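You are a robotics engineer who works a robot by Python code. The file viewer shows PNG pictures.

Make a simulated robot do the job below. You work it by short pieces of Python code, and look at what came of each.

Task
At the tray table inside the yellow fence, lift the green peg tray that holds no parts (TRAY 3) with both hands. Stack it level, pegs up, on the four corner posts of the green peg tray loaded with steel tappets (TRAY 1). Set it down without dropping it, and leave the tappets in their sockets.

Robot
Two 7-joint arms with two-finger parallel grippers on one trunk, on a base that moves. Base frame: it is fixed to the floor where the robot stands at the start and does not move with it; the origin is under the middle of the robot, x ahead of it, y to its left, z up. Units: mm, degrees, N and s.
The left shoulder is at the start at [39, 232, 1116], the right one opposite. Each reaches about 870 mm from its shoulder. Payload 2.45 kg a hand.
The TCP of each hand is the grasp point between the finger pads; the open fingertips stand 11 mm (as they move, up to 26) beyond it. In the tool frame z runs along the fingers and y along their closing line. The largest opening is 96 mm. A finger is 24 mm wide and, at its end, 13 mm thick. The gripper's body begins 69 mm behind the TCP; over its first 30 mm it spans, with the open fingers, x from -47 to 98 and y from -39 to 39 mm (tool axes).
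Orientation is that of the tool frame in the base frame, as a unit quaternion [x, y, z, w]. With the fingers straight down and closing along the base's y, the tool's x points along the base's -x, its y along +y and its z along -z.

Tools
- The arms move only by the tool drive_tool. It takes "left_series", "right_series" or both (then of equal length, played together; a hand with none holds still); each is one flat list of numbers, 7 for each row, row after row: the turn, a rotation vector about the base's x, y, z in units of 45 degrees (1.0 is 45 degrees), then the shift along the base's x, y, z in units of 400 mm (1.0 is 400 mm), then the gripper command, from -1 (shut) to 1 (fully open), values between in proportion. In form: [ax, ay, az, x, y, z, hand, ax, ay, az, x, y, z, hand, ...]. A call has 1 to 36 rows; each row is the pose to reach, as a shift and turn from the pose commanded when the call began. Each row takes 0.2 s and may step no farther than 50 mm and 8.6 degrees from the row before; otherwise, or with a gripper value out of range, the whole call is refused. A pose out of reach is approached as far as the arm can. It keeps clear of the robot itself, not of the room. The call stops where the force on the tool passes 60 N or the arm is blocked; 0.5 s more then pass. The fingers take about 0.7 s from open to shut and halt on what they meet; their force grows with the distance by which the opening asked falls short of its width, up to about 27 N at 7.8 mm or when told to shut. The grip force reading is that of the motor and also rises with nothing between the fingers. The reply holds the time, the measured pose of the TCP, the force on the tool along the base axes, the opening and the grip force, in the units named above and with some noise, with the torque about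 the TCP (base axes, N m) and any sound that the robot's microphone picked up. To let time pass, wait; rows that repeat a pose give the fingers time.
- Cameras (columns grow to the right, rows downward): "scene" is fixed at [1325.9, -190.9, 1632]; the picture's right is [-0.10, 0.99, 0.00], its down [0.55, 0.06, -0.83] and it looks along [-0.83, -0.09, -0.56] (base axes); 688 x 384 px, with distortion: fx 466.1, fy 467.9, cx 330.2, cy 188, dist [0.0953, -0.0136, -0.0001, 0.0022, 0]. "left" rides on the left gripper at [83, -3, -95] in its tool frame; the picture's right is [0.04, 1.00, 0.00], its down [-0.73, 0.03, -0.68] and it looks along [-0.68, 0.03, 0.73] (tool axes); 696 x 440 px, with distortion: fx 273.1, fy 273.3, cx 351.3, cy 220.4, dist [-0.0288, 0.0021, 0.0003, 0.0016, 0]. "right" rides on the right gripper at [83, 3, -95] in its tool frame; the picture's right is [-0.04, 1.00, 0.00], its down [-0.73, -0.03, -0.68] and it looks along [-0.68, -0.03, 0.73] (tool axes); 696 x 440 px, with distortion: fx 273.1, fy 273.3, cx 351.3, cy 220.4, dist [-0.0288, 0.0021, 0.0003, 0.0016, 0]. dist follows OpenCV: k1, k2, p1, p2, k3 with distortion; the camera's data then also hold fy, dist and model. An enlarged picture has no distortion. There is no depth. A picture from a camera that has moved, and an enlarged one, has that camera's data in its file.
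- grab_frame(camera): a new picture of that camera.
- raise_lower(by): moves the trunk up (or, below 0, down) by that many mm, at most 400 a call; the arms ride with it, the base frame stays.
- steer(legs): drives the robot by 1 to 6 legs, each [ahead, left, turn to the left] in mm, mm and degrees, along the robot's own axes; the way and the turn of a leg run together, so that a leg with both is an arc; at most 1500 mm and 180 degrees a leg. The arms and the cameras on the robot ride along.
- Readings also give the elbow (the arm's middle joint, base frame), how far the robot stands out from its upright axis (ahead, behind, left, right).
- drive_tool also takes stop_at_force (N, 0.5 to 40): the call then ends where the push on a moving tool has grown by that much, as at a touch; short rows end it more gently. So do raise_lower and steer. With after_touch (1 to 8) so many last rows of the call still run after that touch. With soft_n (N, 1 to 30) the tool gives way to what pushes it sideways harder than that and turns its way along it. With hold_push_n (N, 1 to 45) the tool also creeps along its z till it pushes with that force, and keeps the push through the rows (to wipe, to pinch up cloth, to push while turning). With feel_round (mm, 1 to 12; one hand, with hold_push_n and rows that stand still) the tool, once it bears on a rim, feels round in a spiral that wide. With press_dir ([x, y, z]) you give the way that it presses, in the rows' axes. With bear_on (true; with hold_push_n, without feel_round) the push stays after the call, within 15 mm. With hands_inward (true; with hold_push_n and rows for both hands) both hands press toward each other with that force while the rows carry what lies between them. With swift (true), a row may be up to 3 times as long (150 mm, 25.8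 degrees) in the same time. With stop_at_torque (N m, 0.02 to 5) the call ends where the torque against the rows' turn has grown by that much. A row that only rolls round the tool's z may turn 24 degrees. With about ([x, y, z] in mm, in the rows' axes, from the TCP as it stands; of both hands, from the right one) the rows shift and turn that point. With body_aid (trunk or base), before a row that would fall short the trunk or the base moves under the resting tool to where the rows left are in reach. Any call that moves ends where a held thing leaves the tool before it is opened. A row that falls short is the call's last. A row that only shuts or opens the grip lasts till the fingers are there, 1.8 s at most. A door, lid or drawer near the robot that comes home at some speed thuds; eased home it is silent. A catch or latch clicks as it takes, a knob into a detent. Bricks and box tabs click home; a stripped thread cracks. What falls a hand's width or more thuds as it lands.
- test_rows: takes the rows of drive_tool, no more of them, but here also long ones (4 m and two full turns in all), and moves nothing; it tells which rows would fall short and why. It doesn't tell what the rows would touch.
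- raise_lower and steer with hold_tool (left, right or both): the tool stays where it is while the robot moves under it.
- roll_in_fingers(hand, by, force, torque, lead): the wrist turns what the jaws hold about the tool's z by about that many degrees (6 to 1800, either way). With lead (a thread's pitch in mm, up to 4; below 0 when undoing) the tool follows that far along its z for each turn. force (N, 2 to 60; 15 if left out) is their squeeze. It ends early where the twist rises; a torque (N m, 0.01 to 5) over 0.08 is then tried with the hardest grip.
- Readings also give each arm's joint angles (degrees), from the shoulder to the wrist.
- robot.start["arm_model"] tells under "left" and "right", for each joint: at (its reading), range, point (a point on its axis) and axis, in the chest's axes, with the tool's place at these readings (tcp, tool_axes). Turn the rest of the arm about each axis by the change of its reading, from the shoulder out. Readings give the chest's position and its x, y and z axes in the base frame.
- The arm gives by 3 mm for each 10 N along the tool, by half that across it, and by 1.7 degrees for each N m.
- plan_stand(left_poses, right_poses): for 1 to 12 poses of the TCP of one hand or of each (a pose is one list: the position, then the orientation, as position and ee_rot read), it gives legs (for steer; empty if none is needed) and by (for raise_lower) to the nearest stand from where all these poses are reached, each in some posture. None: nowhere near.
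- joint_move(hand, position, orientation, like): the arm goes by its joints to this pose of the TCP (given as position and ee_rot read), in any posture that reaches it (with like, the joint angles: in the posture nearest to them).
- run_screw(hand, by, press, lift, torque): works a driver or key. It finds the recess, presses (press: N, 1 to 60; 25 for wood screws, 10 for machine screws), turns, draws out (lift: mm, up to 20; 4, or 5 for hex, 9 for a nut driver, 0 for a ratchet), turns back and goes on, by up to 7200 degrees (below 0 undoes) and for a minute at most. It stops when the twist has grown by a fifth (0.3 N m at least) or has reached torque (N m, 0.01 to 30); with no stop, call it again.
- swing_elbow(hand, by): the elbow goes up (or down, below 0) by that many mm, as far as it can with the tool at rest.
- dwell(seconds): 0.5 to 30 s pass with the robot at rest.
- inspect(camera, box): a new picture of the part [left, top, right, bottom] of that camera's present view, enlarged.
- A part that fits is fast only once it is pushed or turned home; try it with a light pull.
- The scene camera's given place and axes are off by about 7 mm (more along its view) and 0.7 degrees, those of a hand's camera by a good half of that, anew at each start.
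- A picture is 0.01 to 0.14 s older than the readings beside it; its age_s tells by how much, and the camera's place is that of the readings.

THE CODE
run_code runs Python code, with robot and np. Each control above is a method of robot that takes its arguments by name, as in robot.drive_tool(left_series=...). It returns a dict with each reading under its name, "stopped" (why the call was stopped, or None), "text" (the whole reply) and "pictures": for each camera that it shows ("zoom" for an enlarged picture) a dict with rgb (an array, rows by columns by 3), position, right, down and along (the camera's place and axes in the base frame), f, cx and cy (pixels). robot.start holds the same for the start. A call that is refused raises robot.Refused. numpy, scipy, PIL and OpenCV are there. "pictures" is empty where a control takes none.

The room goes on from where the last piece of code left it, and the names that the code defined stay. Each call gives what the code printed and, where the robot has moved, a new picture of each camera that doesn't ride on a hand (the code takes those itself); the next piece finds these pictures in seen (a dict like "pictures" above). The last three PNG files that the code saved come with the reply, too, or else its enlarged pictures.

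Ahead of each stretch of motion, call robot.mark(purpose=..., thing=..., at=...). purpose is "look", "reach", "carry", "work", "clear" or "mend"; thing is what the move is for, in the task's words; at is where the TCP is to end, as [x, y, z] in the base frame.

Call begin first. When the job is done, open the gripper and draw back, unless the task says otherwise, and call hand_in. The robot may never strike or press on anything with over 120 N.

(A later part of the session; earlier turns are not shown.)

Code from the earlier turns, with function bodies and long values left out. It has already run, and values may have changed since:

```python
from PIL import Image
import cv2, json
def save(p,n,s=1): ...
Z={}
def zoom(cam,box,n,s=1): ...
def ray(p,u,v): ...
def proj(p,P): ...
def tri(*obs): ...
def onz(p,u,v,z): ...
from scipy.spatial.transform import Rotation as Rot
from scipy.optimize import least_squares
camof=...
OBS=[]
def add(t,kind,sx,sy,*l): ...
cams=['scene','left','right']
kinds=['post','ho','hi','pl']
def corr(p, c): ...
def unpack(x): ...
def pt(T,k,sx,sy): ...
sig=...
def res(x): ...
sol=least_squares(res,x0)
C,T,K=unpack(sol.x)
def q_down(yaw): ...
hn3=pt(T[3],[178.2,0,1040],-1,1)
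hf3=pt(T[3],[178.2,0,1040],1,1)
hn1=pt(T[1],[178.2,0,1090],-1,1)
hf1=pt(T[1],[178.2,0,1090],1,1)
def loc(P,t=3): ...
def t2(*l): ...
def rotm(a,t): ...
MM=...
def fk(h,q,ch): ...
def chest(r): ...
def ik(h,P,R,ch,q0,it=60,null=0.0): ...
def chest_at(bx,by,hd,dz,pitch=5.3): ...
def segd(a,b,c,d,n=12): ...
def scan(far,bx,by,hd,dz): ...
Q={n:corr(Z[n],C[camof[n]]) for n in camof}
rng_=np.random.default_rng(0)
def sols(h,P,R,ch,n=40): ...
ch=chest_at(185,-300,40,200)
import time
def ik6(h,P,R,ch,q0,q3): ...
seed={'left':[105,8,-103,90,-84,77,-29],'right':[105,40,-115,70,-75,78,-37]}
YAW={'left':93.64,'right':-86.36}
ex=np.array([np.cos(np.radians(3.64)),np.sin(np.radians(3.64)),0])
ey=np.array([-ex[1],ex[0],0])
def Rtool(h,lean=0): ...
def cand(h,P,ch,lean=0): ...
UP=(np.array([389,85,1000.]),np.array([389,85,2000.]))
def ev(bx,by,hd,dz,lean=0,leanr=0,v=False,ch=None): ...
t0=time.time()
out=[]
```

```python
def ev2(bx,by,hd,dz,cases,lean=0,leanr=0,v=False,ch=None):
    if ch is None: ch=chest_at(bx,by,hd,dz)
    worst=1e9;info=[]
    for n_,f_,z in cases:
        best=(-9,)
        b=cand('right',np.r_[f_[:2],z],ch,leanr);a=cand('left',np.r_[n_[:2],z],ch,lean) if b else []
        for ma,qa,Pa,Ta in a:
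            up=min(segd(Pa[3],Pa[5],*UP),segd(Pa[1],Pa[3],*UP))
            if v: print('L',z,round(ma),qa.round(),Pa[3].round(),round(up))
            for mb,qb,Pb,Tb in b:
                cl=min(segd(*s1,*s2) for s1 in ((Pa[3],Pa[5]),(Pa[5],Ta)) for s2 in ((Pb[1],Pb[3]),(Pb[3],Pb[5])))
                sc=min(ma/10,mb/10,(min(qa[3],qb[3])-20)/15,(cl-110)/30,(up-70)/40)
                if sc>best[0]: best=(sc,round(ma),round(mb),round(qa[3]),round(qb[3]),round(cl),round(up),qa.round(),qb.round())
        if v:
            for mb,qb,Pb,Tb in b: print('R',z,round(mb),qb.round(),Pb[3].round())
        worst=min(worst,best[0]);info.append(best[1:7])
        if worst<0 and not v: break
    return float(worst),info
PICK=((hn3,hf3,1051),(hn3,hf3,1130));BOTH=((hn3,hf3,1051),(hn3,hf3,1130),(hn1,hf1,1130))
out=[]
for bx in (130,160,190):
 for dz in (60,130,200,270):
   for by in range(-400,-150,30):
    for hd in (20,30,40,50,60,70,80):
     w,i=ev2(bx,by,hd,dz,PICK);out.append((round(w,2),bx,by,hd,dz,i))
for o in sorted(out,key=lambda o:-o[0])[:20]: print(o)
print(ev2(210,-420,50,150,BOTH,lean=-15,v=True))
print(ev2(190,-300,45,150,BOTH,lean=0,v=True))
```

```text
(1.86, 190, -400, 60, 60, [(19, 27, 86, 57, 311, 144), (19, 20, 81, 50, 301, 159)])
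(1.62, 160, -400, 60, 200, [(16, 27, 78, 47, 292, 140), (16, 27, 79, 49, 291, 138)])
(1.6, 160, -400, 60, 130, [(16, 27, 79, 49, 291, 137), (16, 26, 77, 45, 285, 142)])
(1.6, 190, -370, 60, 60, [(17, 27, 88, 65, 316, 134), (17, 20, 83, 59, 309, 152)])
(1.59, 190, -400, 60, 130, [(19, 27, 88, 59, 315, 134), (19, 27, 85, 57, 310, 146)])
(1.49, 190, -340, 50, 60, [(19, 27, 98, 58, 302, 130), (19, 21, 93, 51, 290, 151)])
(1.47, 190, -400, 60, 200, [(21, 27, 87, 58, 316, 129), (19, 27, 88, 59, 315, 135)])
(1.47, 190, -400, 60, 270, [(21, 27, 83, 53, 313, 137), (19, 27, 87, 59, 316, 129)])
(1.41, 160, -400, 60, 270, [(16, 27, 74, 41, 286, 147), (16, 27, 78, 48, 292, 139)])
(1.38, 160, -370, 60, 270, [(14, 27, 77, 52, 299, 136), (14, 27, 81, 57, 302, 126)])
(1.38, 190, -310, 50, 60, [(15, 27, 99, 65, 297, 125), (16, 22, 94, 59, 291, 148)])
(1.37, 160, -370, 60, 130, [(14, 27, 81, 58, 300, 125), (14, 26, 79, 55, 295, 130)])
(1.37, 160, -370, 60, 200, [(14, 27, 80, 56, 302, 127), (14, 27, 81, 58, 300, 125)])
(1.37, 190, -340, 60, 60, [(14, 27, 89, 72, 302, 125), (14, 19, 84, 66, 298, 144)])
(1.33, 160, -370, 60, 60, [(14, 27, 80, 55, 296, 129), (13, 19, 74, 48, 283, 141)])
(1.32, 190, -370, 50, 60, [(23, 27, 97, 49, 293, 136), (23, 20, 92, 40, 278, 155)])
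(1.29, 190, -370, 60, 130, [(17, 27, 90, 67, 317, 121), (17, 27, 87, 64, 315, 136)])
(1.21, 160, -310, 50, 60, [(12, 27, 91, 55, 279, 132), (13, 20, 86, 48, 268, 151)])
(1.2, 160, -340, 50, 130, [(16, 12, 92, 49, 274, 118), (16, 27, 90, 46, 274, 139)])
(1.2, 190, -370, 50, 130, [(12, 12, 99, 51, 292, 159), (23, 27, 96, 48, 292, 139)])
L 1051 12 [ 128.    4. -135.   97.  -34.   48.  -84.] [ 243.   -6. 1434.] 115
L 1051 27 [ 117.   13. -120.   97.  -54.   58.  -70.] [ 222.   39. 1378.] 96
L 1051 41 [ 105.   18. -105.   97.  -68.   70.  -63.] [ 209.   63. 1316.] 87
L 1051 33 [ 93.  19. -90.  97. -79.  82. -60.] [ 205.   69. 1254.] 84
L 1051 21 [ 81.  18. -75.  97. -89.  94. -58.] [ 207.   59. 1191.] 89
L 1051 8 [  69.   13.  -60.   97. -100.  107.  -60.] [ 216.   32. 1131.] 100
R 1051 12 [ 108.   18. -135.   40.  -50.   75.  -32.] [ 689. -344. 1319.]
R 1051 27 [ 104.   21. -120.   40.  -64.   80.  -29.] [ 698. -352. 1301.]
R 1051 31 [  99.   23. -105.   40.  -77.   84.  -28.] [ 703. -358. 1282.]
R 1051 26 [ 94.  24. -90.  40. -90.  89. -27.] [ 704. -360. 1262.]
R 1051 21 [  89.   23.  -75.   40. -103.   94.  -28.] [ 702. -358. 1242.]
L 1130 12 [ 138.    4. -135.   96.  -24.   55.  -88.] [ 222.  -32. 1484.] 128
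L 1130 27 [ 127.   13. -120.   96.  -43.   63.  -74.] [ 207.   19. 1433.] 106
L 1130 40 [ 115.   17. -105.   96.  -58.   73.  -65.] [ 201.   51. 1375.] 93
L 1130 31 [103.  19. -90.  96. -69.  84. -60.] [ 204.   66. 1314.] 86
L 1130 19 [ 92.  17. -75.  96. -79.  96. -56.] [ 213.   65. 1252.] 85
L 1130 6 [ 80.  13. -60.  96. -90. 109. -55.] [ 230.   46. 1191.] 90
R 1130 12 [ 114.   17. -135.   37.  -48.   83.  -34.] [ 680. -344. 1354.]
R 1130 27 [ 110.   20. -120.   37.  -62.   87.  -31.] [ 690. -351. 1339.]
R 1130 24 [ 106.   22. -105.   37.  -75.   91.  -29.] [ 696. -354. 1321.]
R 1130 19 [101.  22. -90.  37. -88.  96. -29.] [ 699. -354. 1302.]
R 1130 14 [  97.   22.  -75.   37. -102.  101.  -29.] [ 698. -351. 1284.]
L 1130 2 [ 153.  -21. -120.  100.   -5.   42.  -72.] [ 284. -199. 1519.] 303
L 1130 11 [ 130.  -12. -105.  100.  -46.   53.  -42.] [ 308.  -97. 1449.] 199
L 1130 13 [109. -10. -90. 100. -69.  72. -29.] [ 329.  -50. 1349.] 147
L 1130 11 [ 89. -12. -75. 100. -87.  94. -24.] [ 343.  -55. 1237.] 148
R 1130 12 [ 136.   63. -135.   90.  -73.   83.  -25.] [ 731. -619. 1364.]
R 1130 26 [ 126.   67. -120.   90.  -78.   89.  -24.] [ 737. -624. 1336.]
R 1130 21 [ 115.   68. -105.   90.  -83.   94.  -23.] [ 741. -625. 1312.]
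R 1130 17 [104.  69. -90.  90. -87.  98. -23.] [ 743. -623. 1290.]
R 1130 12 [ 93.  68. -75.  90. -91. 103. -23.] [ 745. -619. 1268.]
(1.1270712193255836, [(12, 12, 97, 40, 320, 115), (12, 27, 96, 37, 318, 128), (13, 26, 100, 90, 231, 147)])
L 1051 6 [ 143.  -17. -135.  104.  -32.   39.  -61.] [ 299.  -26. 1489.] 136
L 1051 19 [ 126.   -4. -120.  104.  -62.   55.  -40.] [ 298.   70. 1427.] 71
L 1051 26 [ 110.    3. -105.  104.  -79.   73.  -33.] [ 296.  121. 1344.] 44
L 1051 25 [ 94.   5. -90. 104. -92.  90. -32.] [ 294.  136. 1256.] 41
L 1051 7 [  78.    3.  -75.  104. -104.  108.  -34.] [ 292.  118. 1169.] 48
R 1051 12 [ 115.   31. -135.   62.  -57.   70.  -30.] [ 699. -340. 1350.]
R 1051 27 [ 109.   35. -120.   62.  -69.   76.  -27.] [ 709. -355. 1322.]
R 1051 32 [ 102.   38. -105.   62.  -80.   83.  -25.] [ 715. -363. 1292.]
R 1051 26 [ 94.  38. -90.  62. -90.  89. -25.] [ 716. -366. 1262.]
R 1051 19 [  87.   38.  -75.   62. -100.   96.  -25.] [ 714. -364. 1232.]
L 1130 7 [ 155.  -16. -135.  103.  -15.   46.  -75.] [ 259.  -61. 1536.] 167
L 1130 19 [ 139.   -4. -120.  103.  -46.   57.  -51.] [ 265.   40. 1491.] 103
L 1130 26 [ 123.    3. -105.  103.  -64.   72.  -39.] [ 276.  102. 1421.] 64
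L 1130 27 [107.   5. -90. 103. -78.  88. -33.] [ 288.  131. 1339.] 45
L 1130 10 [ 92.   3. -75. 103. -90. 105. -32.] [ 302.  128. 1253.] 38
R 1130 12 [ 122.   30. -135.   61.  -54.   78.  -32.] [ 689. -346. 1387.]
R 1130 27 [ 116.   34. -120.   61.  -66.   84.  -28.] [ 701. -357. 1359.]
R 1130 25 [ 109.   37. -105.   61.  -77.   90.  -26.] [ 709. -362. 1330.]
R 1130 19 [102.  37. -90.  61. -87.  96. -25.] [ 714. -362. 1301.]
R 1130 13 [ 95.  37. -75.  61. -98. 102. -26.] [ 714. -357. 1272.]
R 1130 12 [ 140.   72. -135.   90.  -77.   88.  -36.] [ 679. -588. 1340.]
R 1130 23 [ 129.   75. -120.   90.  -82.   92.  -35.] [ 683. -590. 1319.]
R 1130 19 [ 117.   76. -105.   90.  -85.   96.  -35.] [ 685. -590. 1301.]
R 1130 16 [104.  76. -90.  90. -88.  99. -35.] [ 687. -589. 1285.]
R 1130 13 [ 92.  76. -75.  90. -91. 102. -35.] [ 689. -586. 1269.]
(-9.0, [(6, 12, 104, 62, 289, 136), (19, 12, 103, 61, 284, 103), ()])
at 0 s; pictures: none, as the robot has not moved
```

```python
t0=time.time();out=[]
B2=((hn3,hf3,1051),(hn1,hf1,1130),(hn3,hf3,1130))
for dz in (80,150,220):
 for lean,leanr in ((0,0),(0,15),(-10,10),(-15,15),(-20,20)):
   for by in range(-520,-339,20):
    for hd in (40,45,50,55,60,65):
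     bx=round(150-(by+75)*0.0636)
     w,i=ev2(bx,by,hd,dz,B2,lean,leanr);out.append((round(w,2),bx,by,hd,dz,lean,leanr,i))
for L_ in ((0,0),(0,15),(-10,10),(-15,15),(-20,20)):
  for o in sorted([o for o in out if o[5:7]==L_],key=lambda o:-o[0])[:3]: print(o)
print(time.time()-t0)
print(ev2(168,-400,58,150,PICK,v=True))
for P in [(900,-750,1050),(900,-850,1050),(930,-900,1050),(900,-950,1050),(900,-1050,1050),(950,-1000,1050)]:
    b=robot.plan_stand(right_poses=[list(P)+list(q_down(0).as_quat())]);print(P,b['legs'],b['by'])
```

```text
(-0.03, 174, -460, 60, 220, 0, 0, [(8, 12, 76, 19, 253, 185)])
(-0.14, 173, -440, 55, 150, 0, 0, [(12, 12, 85, 18, 244, 180)])
(-0.17, 167, -340, 40, 80, 0, 0, [(12, 12, 102, 17, 217, 144)])
(0.54, 169, -380, 40, 150, 0, 15, [(12, 27, 102, 31, 285, 126), (5, 12, 89, 77, 213, 168), (12, 26, 101, 28, 279, 149)])
(0.48, 176, -480, 55, 150, 0, 15, [(12, 27, 81, 30, 303, 188), (5, 12, 87, 84, 247, 246), (12, 25, 80, 27, 298, 197)])
(0.48, 173, -440, 50, 150, 0, 15, [(12, 12, 90, 35, 298, 169), (5, 12, 88, 83, 232, 212), (12, 27, 89, 33, 299, 182)])
(0.69, 172, -420, 50, 150, -10, 10, [(12, 12, 89, 37, 313, 137), (7, 12, 89, 83, 236, 184), (12, 27, 88, 34, 310, 149)])
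(0.67, 172, -420, 50, 220, -10, 10, [(12, 12, 87, 32, 309, 126), (7, 12, 91, 84, 245, 175), (12, 12, 89, 37, 312, 138)])
(0.65, 168, -360, 40, 150, -10, 10, [(12, 12, 102, 33, 294, 96), (8, 12, 91, 77, 220, 134), (12, 27, 101, 30, 291, 116)])
(0.93, 172, -420, 50, 80, -15, 15, [(12, 12, 87, 42, 336, 133), (10, 12, 87, 80, 232, 198), (12, 27, 83, 34, 324, 141)])
(0.93, 174, -460, 55, 150, -15, 15, [(26, 27, 77, 40, 345, 128), (9, 12, 88, 85, 261, 214), (25, 27, 76, 38, 340, 133)])
(0.93, 172, -420, 50, 150, -15, 15, [(12, 12, 87, 44, 340, 123), (9, 12, 90, 84, 247, 175), (12, 12, 86, 42, 335, 134)])
(1.19, 172, -420, 50, 80, -20, 20, [(12, 12, 85, 48, 359, 117), (12, 12, 88, 82, 235, 188), (12, 12, 81, 42, 347, 126)])
(1.18, 176, -480, 55, 150, -20, 20, [(27, 27, 73, 39, 362, 121), (14, 27, 89, 85, 283, 219), (12, 12, 72, 38, 354, 136)])
(1.15, 174, -460, 55, 80, -20, 20, [(26, 27, 75, 46, 363, 120), (11, 12, 85, 83, 248, 229), (25, 27, 70, 39, 352, 127)])
22.554646015167236
L 1051 4 [ 132.  -19. -135.   83.  -34.   51.  -79.] [ 242.  -88. 1439.] 182
L 1051 13 [ 120.  -10. -120.   83.  -58.   62.  -66.] [ 225.  -26. 1391.] 151
L 1051 18 [ 107.   -5. -105.   84.  -76.   76.  -60.] [ 214.   10. 1328.] 134
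L 1051 20 [ 94.  -3. -90.  84. -91.  90. -58.] [ 210.   20. 1258.] 130
L 1051 11 [  81.   -5.  -75.   84. -107.  104.  -60.] [ 212.    7. 1189.] 136
R 1051 12 [ 111.   35. -135.   48.  -55.   74.  -33.] [ 687. -340. 1327.]
R 1051 27 [ 106.   38. -120.   48.  -68.   79.  -30.] [ 695. -350. 1306.]
R 1051 31 [ 100.   40. -105.   48.  -79.   84.  -28.] [ 699. -356. 1285.]
R 1051 26 [ 94.  40. -90.  48. -90.  89. -28.] [ 701. -358. 1262.]
R 1051 21 [  88.   40.  -75.   48. -101.   94.  -28.] [ 699. -356. 1240.]
L 1130 4 [ 143.  -19. -135.   82.  -22.   57.  -87.] [ 222. -117. 1485.] 194
L 1130 13 [ 131.  -10. -120.   82.  -46.   66.  -72.] [ 209.  -51. 1447.] 166
L 1130 18 [ 118.   -5. -105.   82.  -64.   78.  -63.] [ 205.   -7. 1391.] 144
L 1130 20 [105.  -3. -90.  82. -80.  91. -59.] [ 208.   15. 1326.] 133
L 1130 10 [ 92.  -5. -75.  82. -95. 105. -58.] [ 218.   13. 1258.] 132
R 1130 12 [ 118.   34. -135.   46.  -54.   82.  -34.] [ 679. -343. 1362.]
R 1130 27 [ 113.   37. -120.   46.  -67.   87.  -31.] [ 688. -350. 1342.]
R 1130 23 [ 108.   39. -105.   46.  -78.   92.  -29.] [ 694. -353. 1321.]
R 1130 18 [102.  39. -90.  46. -89.  97. -29.] [ 697. -353. 1300.]
R 1130 13 [  96.   39.  -75.   46. -100.  102.  -29.] [ 697. -349. 1279.]
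(1.6084904035451948, [(18, 27, 84, 48, 294, 134), (18, 27, 82, 46, 289, 144)])
(900, -750, 1050) [[150.0, -600.0, 0.0], [0.0, 0.0, 60.0]] 100.0
(900, -850, 1050) [[225.0, -750.0, 0.0], [0.0, 0.0, 30.0]] 0.0
(930, -900, 1050) [[225.0, -750.0, 0.0], [0.0, 0.0, 60.0]] 0.0
(900, -950, 1050) [[225.0, -750.0, 0.0], [0.0, 0.0, 30.0]] 0.0
(900, -1050, 1050) [[300.0, -900.0, 0.0], [0.0, 0.0, 15.0]] 0.0
(950, -1000, 1050) [[225.0, -825.0, 0.0], [0.0, 0.0, 60.0]] 0.0
at 0 s; pictures: scene
```

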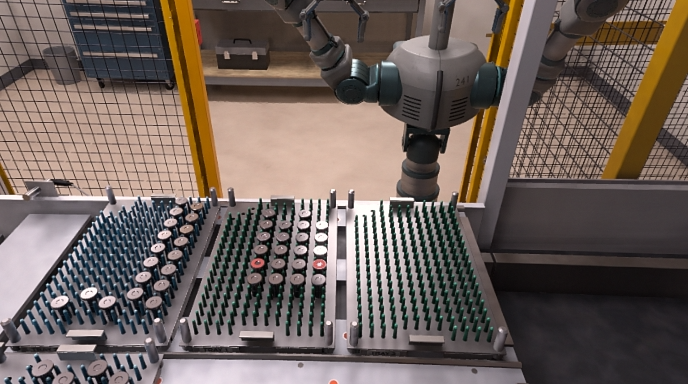

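```python
def leg_to(r,x,y,hd):
    x0,y0,h0=r['robot x, y, heading'];th=np.radians(hd-h0);a=np.radians(h0)+th/2
    d=np.array([x-x0,y-y0]);k=np.sinc(th/2/np.pi)
    return [float((np.cos(a)*d[0]+np.sin(a)*d[1])/k),float((-np.sin(a)*d[0]+np.cos(a)*d[1])/k),float(hd-h0)]
leg=leg_to(robot.start,168,-400,58);print(leg)
robot.mark(purpose='reach',thing='handles of the empty green peg tray (TRAY 3)',at=[503,-104,1051])
r=robot.steer(legs=[leg]);print(r['text'])
l_=robot.grab_frame(camera='left');r_=robot.grab_frame(camera='right')
save(l_['pictures']['left'],'l.png',1.3);save(r_['pictures']['right'],'r.png',1.3)
```

```text
[-49.26291183410151, -447.79162489613526, 58.1]
time_s: 3.6
left_position: [322.2, -125.4, 1349.7]
left_ee_rot: [-0.487, 0.873, 0.0, -0.001]
left_contact_force: [0.3, 0.0, -0.4]
left_wrist_torque: [-0.03, 0.01, -0.02]
left_gripper_width: 96.1
left_grasp_force: 0.1
left_joint angles: [151.2, 12.8, -86.2, 74.7, -37.1, 115.2, -103.3]
left_elbow: [50.1, -57.4, 1401.9]
right_position: [584.0, -224.1, 1343.5]
right_ee_rot: [-0.486, 0.874, 0.002, -0.001]
right_contact_force: [-0.3, -0.7, -0.4]
right_wrist_torque: [0.0, 0.02, 0.0]
right_gripper_width: 95.9
right_grasp_force: 0.0
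right_joint angles: [169.9, 35.6, -126.5, 79.8, -37.1, 115.3, -143.2]
right_elbow: [586.1, -503.3, 1397.0]
trunk travel left (down, up): [-285.0, 282.0]
robot x, y, heading: [164.3, -395.5, 58.2]
stands out: [423.0, 286.0, 345.0, 496.0]
chest position: [178.4, -380.8, 1117.3]
chest axes: [[0.5248, 0.8462, -0.0925], [-0.8497, 0.5272, 0.0018], [0.0503, 0.0777, 0.9957]]
at 4 s; pictures: scene, l.png, r.png
```

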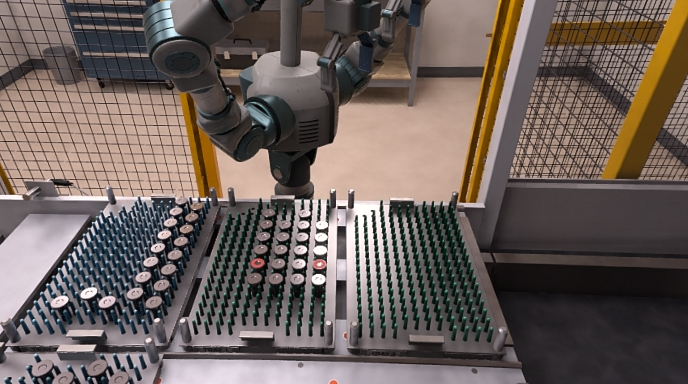

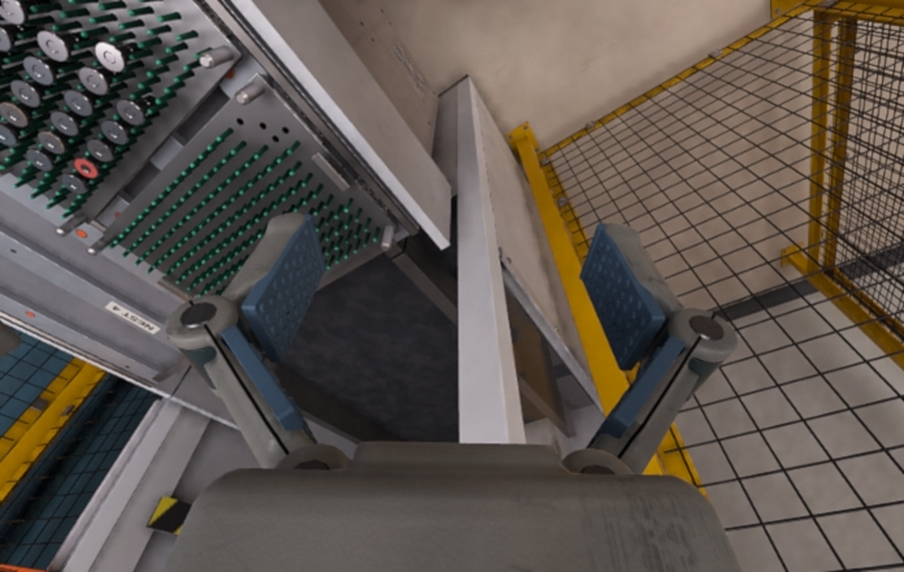

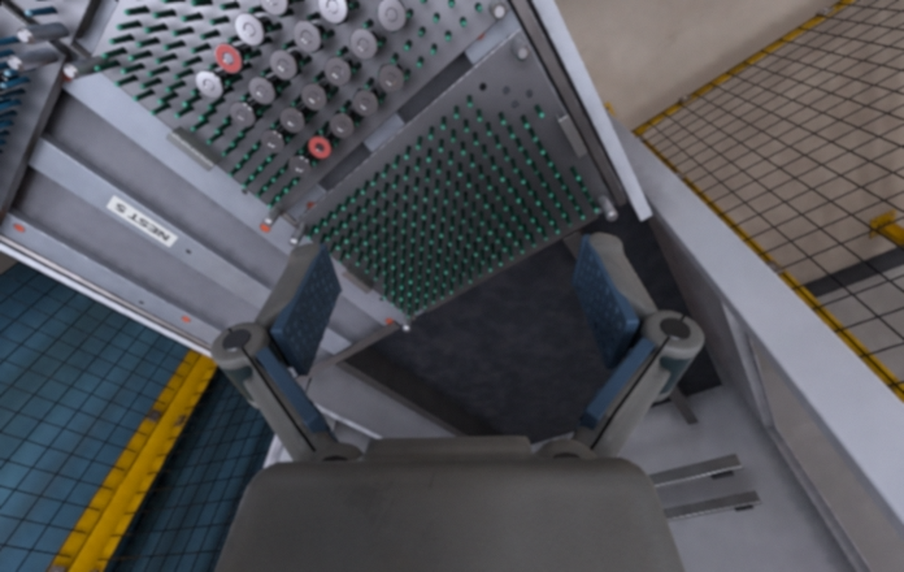

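```python
from scipy import ndimage as ndi
def zq(cam,box,n):
    r=robot.inspect(camera=cam,box=[int(b) for b in box]);Z[n]=r['pictures']['zoom'];camof[n]=cam;return Z[n]
def zat(cam,P,n,w=116):
    p=robot.grab_frame(camera=cam)['pictures'][cam];u,v=proj(corr(p,C[cam]),P);H,W=p['rgb'].shape[:2];h=w*H/W
    u=np.clip(u,w/2,W-w/2);v=np.clip(v,h/2,H-h/2)
    return zq(cam,[u-w/2,v-h/2,u+w/2,v+h/2],n)
def tips(p):
    a=p['rgb'].astype(float);g=a[...,1]-a[...,0]
    m=(g>35)&(a[...,1]>105);lab,n=ndi.label(ndi.binary_fill_holes(m))
    o=[]
    for i,sl in enumerate(ndi.find_objects(lab)):
        mm=lab[sl]==i+1
        if mm.sum()<12: continue
        cy,cx=ndi.center_of_mass(mm);o.append((sl[1].start+cx,sl[0].start+cy,mm.sum(),mm.shape[0]/mm.shape[1]))
    return np.array(o)
def pegs(Tt,pitch=17.9,z=1049.6):
    return [(i,j,pt(Tt,[i*pitch,(j+.5)*pitch,z],1,1)) for i in range(-9,10) for j in range(-6,6) if not(abs(i)==9 and -2<=j<=1)]
def overlay(n,out,s=1.5,trays=None):
    p=corr(Z[n],C[camof[n]]);im=cv2.resize(Z[n]['rgb'],None,fx=s,fy=s,interpolation=cv2.INTER_CUBIC)
    def mk(P,c):
        if (np.array(P)-p['position'])@p['along']<10: return
        u,v=(proj(p,P)+.5)*s-.5
        if abs(u)<5000 and abs(v)<5000: cv2.drawMarker(im,(int(round(u)),int(round(v))),c,cv2.MARKER_CROSS,9,1)
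    for Tt,dz in (trays or [(T[3],0),(T[1],0)]):
        for k in kinds:
            for sx in (-1,1):
                for sy in (-1,1): mk(pt(Tt,K[k],sx,sy)+[0,0,dz],(255,0,0))
        for i,j,P in pegs(Tt): mk(P+[0,0,dz],(255,255,0))
    Image.fromarray(im).save(out)
zq('left',[120,20,330,200],'a1');zq('right',[330,0,520,180],'a2');zq('right',[190,140,340,265],'a3');zq('right',[30,30,230,190],'a4');zq('left',[30,110,190,230],'a5')
for n in ('a1','a2','a3'): overlay(n,n+'.png')
```

```text
at 4 s; pictures: a1.png, a2.png, a3.png
```

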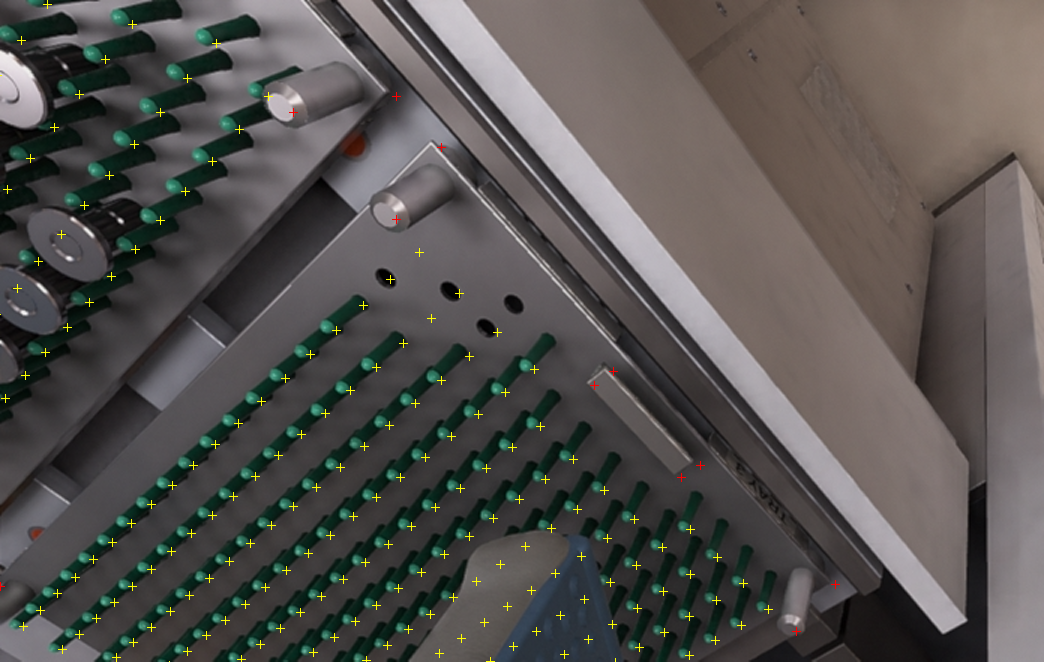

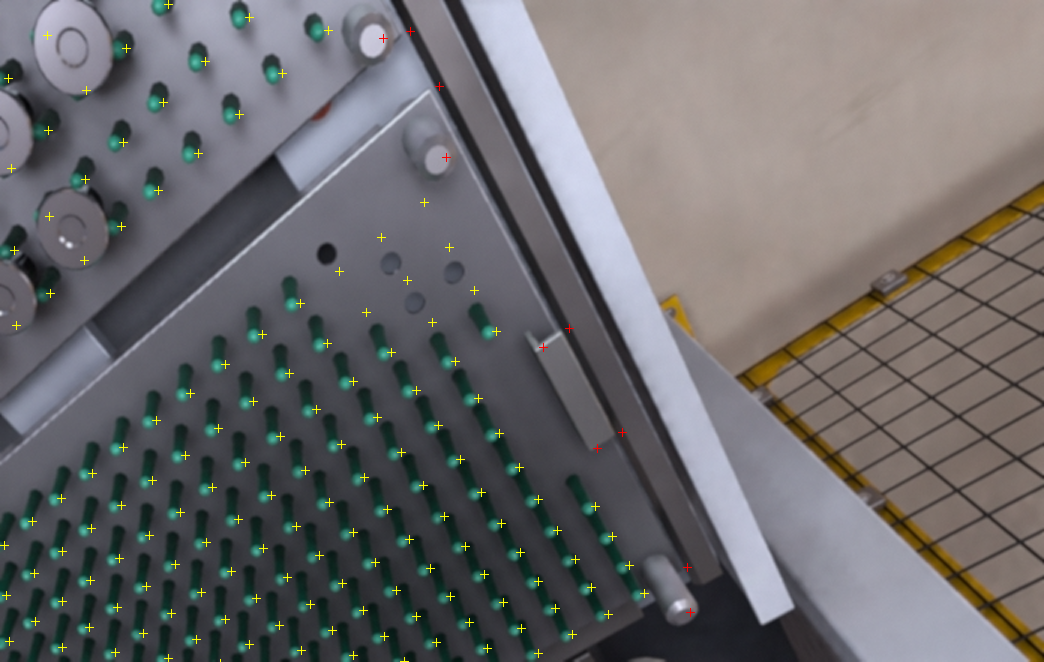

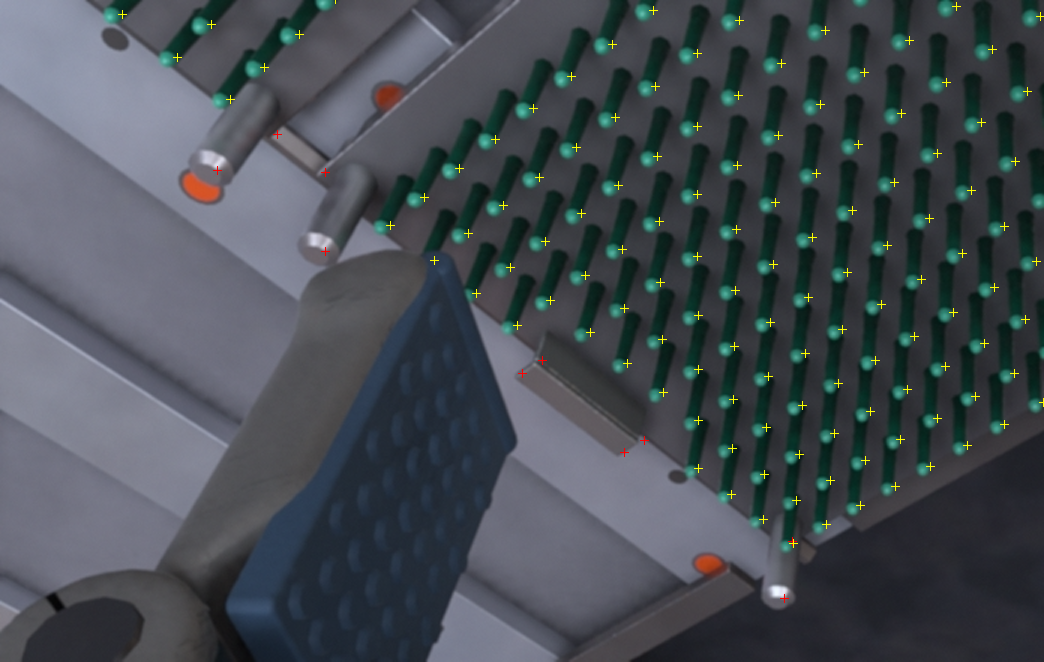

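```python
add(1,'post',-1,1,('a1',281,107),('a2',373,40));add(3,'post',-1,-1,('a1',386,214),('a2',437,160));add(3,'post',-1,1,('a1',790,627),('a2',683,614))
add(1,'post',1,1,('a3',208,172));add(3,'post',1,-1,('a3',317,253));add(3,'post',1,1,('a3',778,600))
add(3,'pl',-1,-1,('a1',432,143),('a2',428,91));add(1,'pl',-1,1,('a1',387,92))
add(3,'ho',-1,-1,('a1',604,369),('a2',561,332));add(3,'ho',-1,1,('a1',692,462),('a2',614,436));add(3,'hi',-1,1,('a1',675,473),('a2',590,450));add(3,'hi',-1,-1,('a1',587,381),('a2',536,349))
add(3,'ho',1,-1,('a3',514,376));add(3,'ho',1,1,('a3',617,454))
PEG={}
def projv(p,P):
    d=P-p['position'];z=d@p['along'];return np.c_[p['cx']+p['f']*(d@p['right'])/z,p['cy']+p['f']*(d@p['down'])/z],z
pp=np.array([17.9,1049.6])
def match(n,shift=(0,0),tol=5,ts=(3,1)):
    p=corr(Z[n],C[camof[n]]+ST.get(station(n),0));tp=tips(Z[n]);o=[]
    if len(tp)==0: return
    for t in ts:
        pg=pegs(T[t],*pp);uv,z=projv(p,np.array([g[2] for g in pg]));uv=uv+shift
        for g,w,zz in zip(pg,uv,z):
            if zz<20 or not(8<w[0]<680 and 8<w[1]<Z[n]['rgb'].shape[0]-8): continue
            d=np.linalg.norm(tp[:,:2]-w,axis=1);k=d.argmin();ar=np.pi*(2.4*p['f']/zz)**2
            if d[k]<tol*max(1,p['f']/zz/2.2) and 0.5*ar<tp[k,2]<1.4*ar: o.append((t,g[0],g[1],tp[k,0],tp[k,1],p['f']/zz))
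    if o: PEG[n]=np.array(o)
    return len(o)
def station(n): return (camof[n],)+tuple(np.round(Z[n]['position']))
ST={}
def fit():
    global C,T,K,pp,ST,sol
    names=sorted(set(o[4] for o in OBS)|set(PEG));sts=sorted(set(station(n) for n in names if camof[n]!='scene'))
    def res(x):
        C,T,K=unpack(x);pit,zp=x[36:38];St={s_:x[38+6*i:44+6*i] for i,s_ in enumerate(sts)};out=[]
        Q={n:corr(Z[n],C[camof[n]]+St.get(station(n),0)) for n in names}
        for t,k,sx,sy,n,u,v in OBS:
            P=pt(T[t],K[k],sx,sy);ppm=Z[n]['f']/((P-Q[n]['position'])@Q[n]['along'])
            w=(1.0 if k=='post' else 2.0)*max(0.7,ppm*.25)
            out.append((proj(Q[n],P)-[u,v])/w)
        for n,a in PEG.items():
            Tt=np.array([T[int(t)] for t in a[:,0]]);an=np.radians(Tt[:,2]);lx=a[:,1]*pit;ly=(a[:,2]+.5)*pit
            P=np.c_[Tt[:,0]+np.cos(an)*lx-np.sin(an)*ly,Tt[:,1]+np.sin(an)*lx+np.cos(an)*ly,np.full(len(a),zp)]
            out.append(((projv(Q[n],P)[0]-a[:,3:5])/(0.3*a[:,5:6]*max(1,np.sqrt(len(a)/6)))).ravel())
        for c in cams: out.append(C[c]/sig[c])
        for s_ in sts: out.append(St[s_]/np.array([.7,.7,.7,.1,.1,.1]))
        return np.concatenate(out)
    x0=np.concatenate([C[c] for c in cams]+[T[3],T[1]]+[K[k] for k in kinds]+[pp]+[ST.get(s_,np.zeros(6)) for s_ in sts])
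    sol=least_squares(res,x0);C,T,K=unpack(sol.x);pp=sol.x[36:38];ST={s_:sol.x[38+6*i:44+6*i] for i,s_ in enumerate(sts)}
    print(C,T,K,pp,*ST.items(),sep='\n');print('rms',np.sqrt(np.mean(sol.fun**2)),np.abs(sol.fun).max(),'sd',np.sqrt(np.diag(np.linalg.inv(sol.jac.T@sol.jac)))[18:27])
fit()
print({n:match(n,tol=3) for n in ['a1','a2','a3','a4','a5','z1','z2','z5','z6','z7','z8','z9']})
fit()
robot.mark(purpose='reach',thing='handles of the empty green peg tray (TRAY 3)',at=[503,-104,1051])
r=robot.raise_lower(by=130,hold_tool='both');print(r['text'])
```

```text
{'scene': array([ 4.07,  7.4 , -1.46, -0.59,  0.79,  0.28]), 'left': array([-0.41,  3.2 ,  6.05, -0.09, -0.09, -0.06]), 'right': array([ 0.7 , -0.78, -6.51,  0.09,  0.12, -0.13])}
{3: array([683.72, -91.74,   3.65]), 1: array([ 700.06, -348.15,    3.66])}
{'post': array([ 173.73,  109.02, 1063.82]), 'ho': array([ 184.09,   25.53, 1040.42]), 'hi': array([ 172.93,   25.48, 1040.78]), 'pl': array([ 183.75,  118.84, 1019.55])}
[-16913.02  -1102.51]
(('left', np.float64(232.0), np.float64(9.0), np.float64(1444.0)), array([-0.14, -0.  ,  0.11,  0.05, -0.02, -0.03]))
(('left', np.float64(280.0), np.float64(-197.0), np.float64(1443.0)), array([ 0.1 ,  0.32,  0.13, -0.07,  0.01,  0.02]))
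(('right', np.float64(287.0), np.float64(-260.0), np.float64(1438.0)), array([-0.17,  0.14,  0.03, -0.03,  0.  , -0.02]))
(('right', np.float64(539.0), np.float64(-292.0), np.float64(1438.0)), array([ 0.24, -0.22, -0.29,  0.05,  0.02, -0.01]))
Traceback (most recent call last):
  File "code19", line 44, in <module>
    fit()
    ~~~^^
  File "code19", line 43, in fit
    print(C,T,K,pp,*ST.items(),sep='\n');print('rms',np.sqrt(np.mean(sol.fun**2)),np.abs(sol.fun).max(),'sd',np.sqrt(np.diag(np.linalg.inv(sol.jac.T@sol.jac)))[18:27])
                                                                                                                             ~~~~~~~~~~~~~^^^^^^^^^^^^^^^^^^^
numpy.linalg.LinAlgError: Singular matrix
at 4 s; pictures: none, as the robot has not moved
```

```python
pp=np.array([17.93,1048.2])
def station(n): return (camof[n],)+tuple(int(v) for v in np.round(Z[n]['position']))
print({n:match(n,tol=3) for n in ['a1','a2','a3','a4','a5','z1','z2','z5','z6','z7','z8','z9']})
fit()
robot.mark(purpose='reach',thing='handles of the empty green peg tray (TRAY 3)',at=[505,-103,1050])
r=robot.raise_lower(by=130,hold_tool='both');print(r['text'])
```

```text
{'a1': 97, 'a2': 111, 'a3': 116, 'a4': 58, 'a5': 108, 'z1': 106, 'z2': 96, 'z5': 61, 'z6': 68, 'z7': 91, 'z8': 107, 'z9': 67}
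{'scene': array([ 4.58,  6.72, -1.49, -0.62,  0.77,  0.31]), 'left': array([-0.65,  3.35,  6.27, -0.07, -0.07, -0.03]), 'right': array([ 0.86, -0.99, -6.27,  0.08,  0.1 , -0.12])}
{3: array([683.58, -92.11,   3.61]), 1: array([ 699.77, -348.42,    3.62])}
{'post': array([ 173.62,  109.04, 1063.95]), 'ho': array([ 183.96,   25.52, 1040.56]), 'hi': array([ 172.79,   25.47, 1040.88]), 'pl': array([ 183.62,  118.83, 1019.65])}
[  17.92 1048.71]
(('left', 232, 9, 1444), array([ 0.08,  0.08,  0.03,  0.03, -0.04, -0.03]))
(('left', 280, -197, 1443), array([-0.15,  0.26,  0.22, -0.05,  0.03,  0.02]))
(('right', 287, -260, 1438), array([-0.39,  0.26, -0.05, -0.03,  0.02, -0.01]))
(('right', 539, -292, 1438), array([ 0.48, -0.36, -0.2 ,  0.04, -0.  , -0.01]))
rms 0.2889421083842003 2.3996736031670687 sd [1.47 0.92 0.13 1.68 1.64 0.13 0.89 0.56 2.36]
time_s: 6.0
left_position: [320.5, -124.3, 1347.1]
left_ee_rot: [-0.487, 0.873, 0.0, -0.001]
left_contact_force: [0.1, -0.3, -1.1]
left_wrist_torque: [-0.01, 0.0, -0.05]
left_gripper_width: 96.1
left_grasp_force: 0.1
left_joint angles: [139.5, 19.8, -91.7, 99.1, -42.4, 96.8, -98.3]
left_elbow: [20.9, -20.5, 1495.3]
right_position: [583.5, -221.6, 1342.6]
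right_ee_rot: [-0.486, 0.874, 0.001, -0.002]
right_contact_force: [0.1, 0.1, -0.1]
right_wrist_torque: [0.05, 0.01, 0.01]
right_gripper_width: 95.9
right_grasp_force: 0.1
right_joint angles: [162.9, 44.6, -132.0, 102.8, -43.0, 97.5, -137.3]
right_elbow: [618.9, -534.6, 1488.1]
trunk travel left (down, up): [-415.0, 152.0]
robot x, y, heading: [164.0, -395.3, 58.2]
stands out: [423.0, 287.0, 376.0, 541.0]
chest position: [169.6, -394.0, 1244.8]
chest axes: [[0.5271, 0.8496, -0.0176], [-0.8497, 0.5272, 0.0014], [0.0105, 0.0142, 0.9998]]
at 6 s; pictures: scene
```

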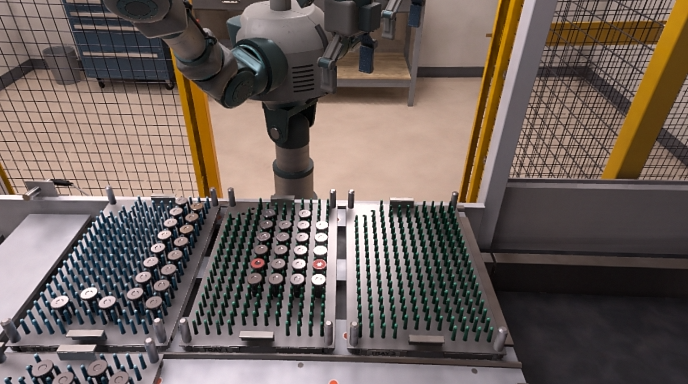

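```python
def upd():
    global ex,ey,hx,HN,HF
    a=np.radians(T[3][2]);ex=np.array([np.cos(a),np.sin(a),0]);ey=np.array([-ex[1],ex[0],0]);hx=(K['ho'][0]+K['hi'][0])/2
    HN=pt(T[3],[hx,0,K['ho'][2]],-1,1);HF=pt(T[3],[hx,0,K['ho'][2]],1,1);YAW.update(left=T[3][2]+90,right=T[3][2]-90)
upd();print(HN,HF)
g=lambda w:2*w/96-1
def ease(t): return t*t*(3-2*t)
def series(r,h,P,R,n,g0,g1,zf=None):
    p0=np.array(r[h+'_position']);R0=Rot.from_quat(r[h+'_ee_rot']);rv=(R*R0.inv()).as_rotvec(degrees=True) if R is not None else np.zeros(3);rows=[]
    for i in range(1,n+1):
        t=i/n;e=ease(t);d=(np.array(P)-p0)*e
        if zf: d[2]=(P[2]-p0[2])*zf(t)
        rows+=list(rv*e/45)+list(d/400)+[g0+(g1-g0)*min(1,t*1.5)]
    return [float(v) for v in rows]
n=27
Ls=series(r,'left',np.r_[HN[:2],1100],Rtool('left'),n,1,g(28));Rs=series(r,'right',np.r_[HF[:2],1100],Rtool('right'),n,1,g(28))
print(robot.test_rows(left_series=Ls,right_series=Rs)['text'])
print(ev2(0,0,0,0,((HN,HF,1050),(HN,HF,1130)),v=True,ch=chest(r)))
# follow the path with least joint motion to see where the elbows go
for h,S_ in (('left',Ls),('right',Rs)):
    q=np.array(r[h+'_joint angles']);p0=np.array(r[h+'_position']);R0=Rot.from_quat(r[h+'_ee_rot'])
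    for i,row in enumerate(np.array(S_).reshape(-1,7)):
        q,e=ik(h,p0+row[3:6]*400,(Rot.from_rotvec(row[:3]*45,degrees=True)*R0).as_matrix(),chest(r),q);Ps=fk(h,q,chest(r))[2]
        if i%5==1: print(h,i,q.round(),round(e,1),Ps[3].round(),round(segd(Ps[3],Ps[5],*UP)))
```

```text
[ 505.57 -103.34 1040.56] [ 861.6   -80.87 1040.56]
every row is in reach
L 1050 4 [ 128.  -19. -135.   79.  -31.   54.  -83.] [ 232. -101. 1420.] 187
L 1050 12 [ 117.  -11. -120.   79.  -55.   65.  -70.] [ 217.  -44. 1377.] 161
L 1050 17 [ 105.   -6. -105.   79.  -73.   77.  -64.] [ 208.   -9. 1319.] 145
L 1050 19 [ 92.  -4. -90.  79. -88.  90. -61.] [ 205.    3. 1255.] 139
L 1050 12 [  80.   -6.  -75.   79. -104.  103.  -63.] [ 210.   -6. 1190.] 143
R 1050 12 [ 105.   31. -135.   38.  -52.   79.  -37.] [ 667. -329. 1301.]
R 1050 27 [ 101.   34. -120.   38.  -65.   82.  -35.] [ 674. -337. 1285.]
R 1050 28 [  97.   35. -105.   38.  -78.   87.  -33.] [ 678. -341. 1268.]
R 1050 24 [ 92.  36. -90.  38. -90.  91. -33.] [ 680. -342. 1251.]
R 1050 20 [  87.   35.  -75.   38. -102.   95.  -33.] [ 678. -340. 1233.]
L 1130 4 [ 138.  -19. -135.   77.  -21.   62.  -89.] [ 214. -128. 1462.] 197
L 1130 12 [ 127.  -11. -120.   77.  -44.   69.  -76.] [ 203.  -69. 1428.] 174
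L 1130 17 [ 115.   -6. -105.   77.  -62.   80.  -68.] [ 199.  -27. 1378.] 155
L 1130 18 [103.  -5. -90.  77. -78.  92. -63.] [ 203.   -5. 1319.] 143
L 1130 10 [ 92.  -6. -75.  77. -93. 105. -62.] [ 213.   -4. 1258.] 141
R 1130 12 [ 111.   29. -135.   33.  -51.   87.  -39.] [ 657. -325. 1332.]
R 1130 24 [ 107.   31. -120.   33.  -65.   91.  -37.] [ 664. -330. 1319.]
R 1130 20 [ 103.   33. -105.   33.  -77.   95.  -36.] [ 668. -332. 1305.]
R 1130 17 [ 99.  33. -90.  33. -90.  98. -35.] [ 670. -331. 1290.]
R 1130 13 [  95.   33.  -75.   33. -103.  102.  -36.] [ 670. -328. 1276.]
(0.8710447832030113, [(12, 27, 79, 38, 275, 161), (12, 24, 77, 33, 265, 174)])
left 1 [139.  19. -92.  98. -43.  96. -98.] 0.0 [  28.  -22. 1493.] 219
left 6 [136.  16. -96.  98. -46.  91. -93.] 0.2 [  51.  -20. 1485.] 207
left 11 [ 132.    9. -102.   96.  -50.   83.  -85.] 0.0 [  95.  -20. 1467.] 189
left 16 [ 127.    2. -108.   90.  -53.   77.  -77.] 0.0 [ 146.  -25. 1439.] 172
left 21 [ 121.   -5. -112.   82.  -55.   73.  -72.] 0.2 [ 188.  -35. 1407.] 163
left 26 [ 119.   -8. -114.   78.  -55.   71.  -70.] 0.0 [ 205.  -41. 1391.] 161
right 1 [ 162.   44. -133.  102.  -44.   97. -136.] 0.0 [ 619. -531. 1486.] 364
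right 6 [ 159.   43. -140.   99.  -46.   91. -121.] 0.0 [ 624. -515. 1482.] 372
right 11 [ 149.   41. -146.   90.  -49.   84.  -95.] 0.0 [ 640. -475. 1463.] 398
right 16 [ 135.   38. -147.   73.  -50.   79.  -66.] 0.0 [ 657. -417. 1423.] 440
right 21 [ 120.   32. -147.   51.  -45.   79.  -47.] 0.0 [ 661. -356. 1370.] 471
right 26 [ 111.   28. -147.   36.  -41.   81.  -41.] 0.1 [ 655. -322. 1332.] 467
at 6 s; pictures: scene
```

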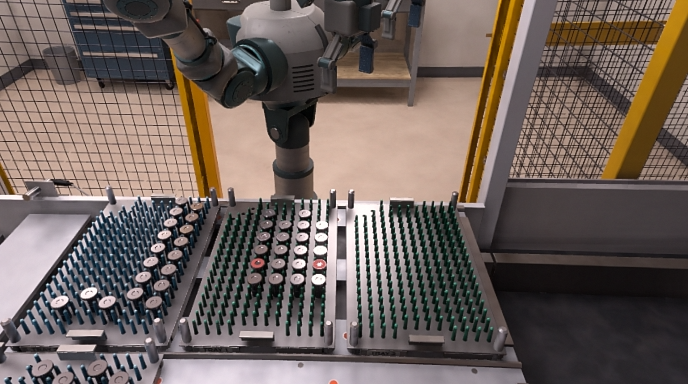

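```python
robot.mark(purpose='reach',thing='handles of the empty green peg tray (TRAY 3)',at=[float(HF[0]),float(HF[1]),1100])
r=robot.drive_tool(left_series=Ls,right_series=Rs);print(r['text'])
def hands(s=1.5):
    global PL,PR
    PL=robot.grab_frame(camera='left')['pictures']['left'];PR=robot.grab_frame(camera='right')['pictures']['right'];save(PL,'l.png',s);save(PR,'r.png',s)
zq('left',[120,30,580,320],'b1');zq('right',[120,30,580,320],'b2');overlay('b1','b1.png');overlay('b2','b2.png')
```

```text
time_s: 12.7
left_position: [503.7, -103.5, 1103.0]
left_ee_rot: [0.727, -0.686, -0.002, -0.001]
left_contact_force: [0.5, 0.1, 0.4]
left_wrist_torque: [0.0, 0.04, 0.06]
left_gripper_width: 28.8
left_grasp_force: 0.1
left_joint angles: [119.3, -7.3, -113.1, 80.6, -56.3, 71.4, -68.4]
left_elbow: [198.7, -36.9, 1396.9]
right_position: [858.0, -82.7, 1102.8]
right_ee_rot: [0.683, 0.73, -0.003, 0.0]
right_contact_force: [-0.6, -0.5, 0.3]
right_wrist_torque: [-0.04, -0.02, 0.01]
right_gripper_width: 28.0
right_grasp_force: 0.0
right_joint angles: [108.9, 34.4, -124.2, 42.2, -62.5, 85.9, -33.3]
right_elbow: [673.6, -346.6, 1324.0]
left joints allow a turn about the tool's z of: [110.0, -160.0]
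right joints allow a turn about the tool's z of: [210.0, -140.0]
trunk travel left (down, up): [-415.0, 152.0]
robot x, y, heading: [164.1, -395.3, 58.2]
stands out: [730.0, 284.0, 291.0, 495.0]
chest position: [173.5, -392.2, 1246.5]
chest axes: [[0.527, 0.8496, -0.0187], [-0.8498, 0.5272, 0.0029], [0.0123, 0.0144, 0.9998]]
at 13 s; pictures: scene, b1.png, b2.png
```

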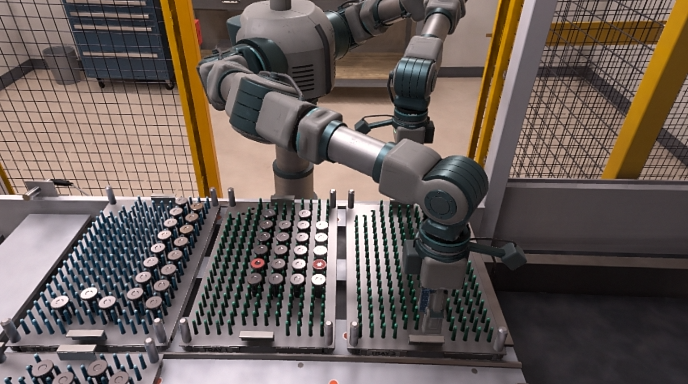

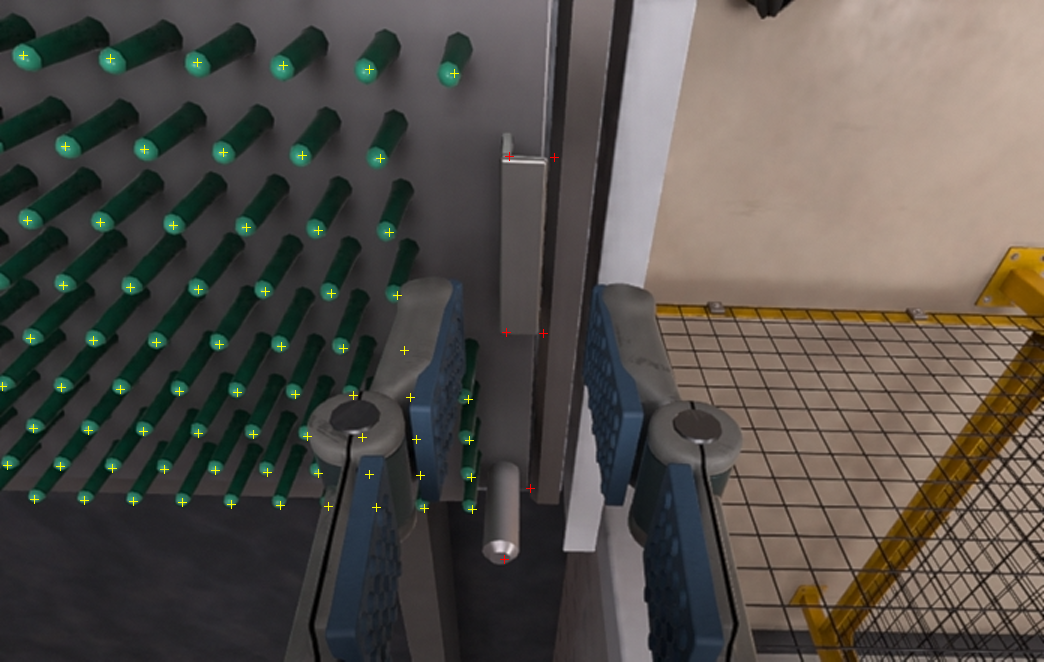

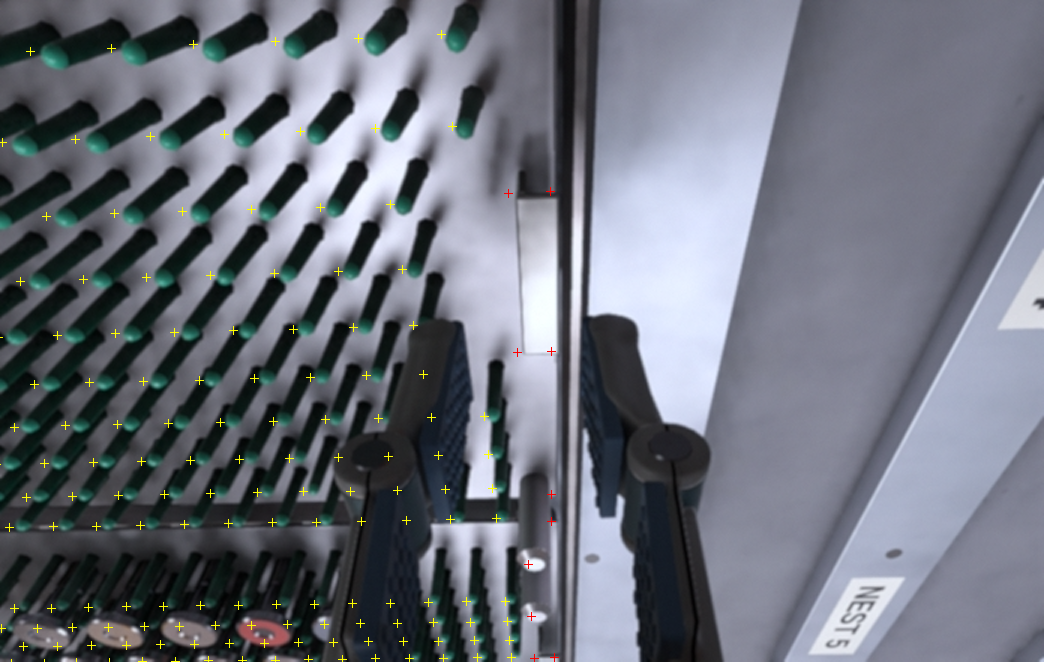

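```python
add(3,'hi',-1,-1,('b1',502,161));add(3,'ho',-1,-1,('b1',547,163));add(3,'hi',-1,1,('b1',501,334));add(3,'ho',-1,1,('b1',539,335));add(3,'post',-1,1,('b1',501,557))
add(3,'hi',1,1,('b2',517,198));add(3,'ho',1,1,('b2',558,197));add(3,'hi',1,-1,('b2',523,354));add(3,'ho',1,-1,('b2',557,353));add(3,'post',1,-1,('b2',535,565));add(1,'post',1,1,('b2',537,617))
fit()
print({n:match(n,tol=4) for n in ['b1','b2']})
fit();upd();print(HN,HF)
overlay('b1','b1.png');overlay('b2','b2.png')
zq('scene',[390,280,480,355],'t1');overlay('t1','t1.png')
```

```text
{'scene': array([ 2.84,  7.56, -5.82, -0.62,  0.82,  0.35]), 'left': array([ 0.54,  2.76,  4.64, -0.09, -0.1 ,  0.02]), 'right': array([ 0.36, -1.67, -7.63,  0.09,  0.05, -0.07])}
{3: array([684.4 , -92.22,   3.55]), 1: array([ 700.38, -349.95,    3.56])}
{'post': array([ 174.58,  109.63, 1062.57]), 'ho': array([ 184.93,   25.63, 1039.07]), 'hi': array([ 173.67,   25.6 , 1039.35]), 'pl': array([ 184.62,  119.48, 1018.02])}
[  18.02 1047.25]
(('left', 232, 9, 1444), array([-0.09,  0.07,  0.13,  0.04, -0.06, -0.04]))
(('left', 280, -197, 1443), array([-0.25,  0.46,  0.52, -0.07,  0.03,  0.02]))
(('left', 513, -186, 1197), array([ 0.4 , -0.25, -0.47,  0.  ,  0.01,  0.02]))
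(('right', 287, -260, 1438), array([-0.51,  0.27, -0.23, -0.04,  0.02, -0.02]))
(('right', 539, -292, 1438), array([ 0.57, -0.05, -0.07,  0.02,  0.  , -0.02]))
(('right', 858, 0, 1197), array([-0.02, -0.39, -0.01,  0.04, -0.02,  0.03]))
rms 0.2922921004783006 2.3856930803108 sd [0.48 0.48 0.09 0.58 0.61 0.09 0.31 0.2  1.84]
{'b1': 49, 'b2': 8}
{'scene': array([ 2.25,  7.52, -5.48, -0.61,  0.85,  0.37]), 'left': array([ 0.61,  2.84,  5.07, -0.09, -0.13,  0.01]), 'right': array([ 0.44, -1.6 , -7.72,  0.09,  0.02, -0.02])}
{3: array([684.44, -92.47,   3.51]), 1: array([ 700.24, -350.1 ,    3.52])}
{'post': array([ 174.53,  109.58, 1062.74]), 'ho': array([ 184.88,   25.61, 1039.26]), 'hi': array([ 173.64,   25.58, 1039.56]), 'pl': array([ 184.56,  119.42, 1018.21])}
[  18.01 1047.4 ]
(('left', 232, 9, 1444), array([-0.1 ,  0.08,  0.05,  0.04, -0.06, -0.  ]))
(('left', 280, -197, 1443), array([-0.31,  0.4 ,  0.37, -0.05,  0.02,  0.05]))
(('left', 513, -186, 1197), array([ 0.47, -0.2 , -0.22, -0.01,  0.02, -0.04]))
(('right', 287, -260, 1438), array([-0.48,  0.25, -0.08, -0.04,  0.03, -0.03]))
(('right', 539, -292, 1438), array([ 0.5 , -0.17, -0.01,  0.02,  0.01, -0.04]))
(('right', 858, 0, 1197), array([ 0.02, -0.25, -0.22,  0.03, -0.04,  0.06]))
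rms 0.2919428531748356 2.3514224609562264 sd [0.47 0.45 0.09 0.56 0.54 0.09 0.28 0.18 1.82]
[ 505.52 -103.44 1039.26] [ 863.36  -81.5  1039.26]
at 13 s; pictures: b1.png, b2.png, t1.png
```

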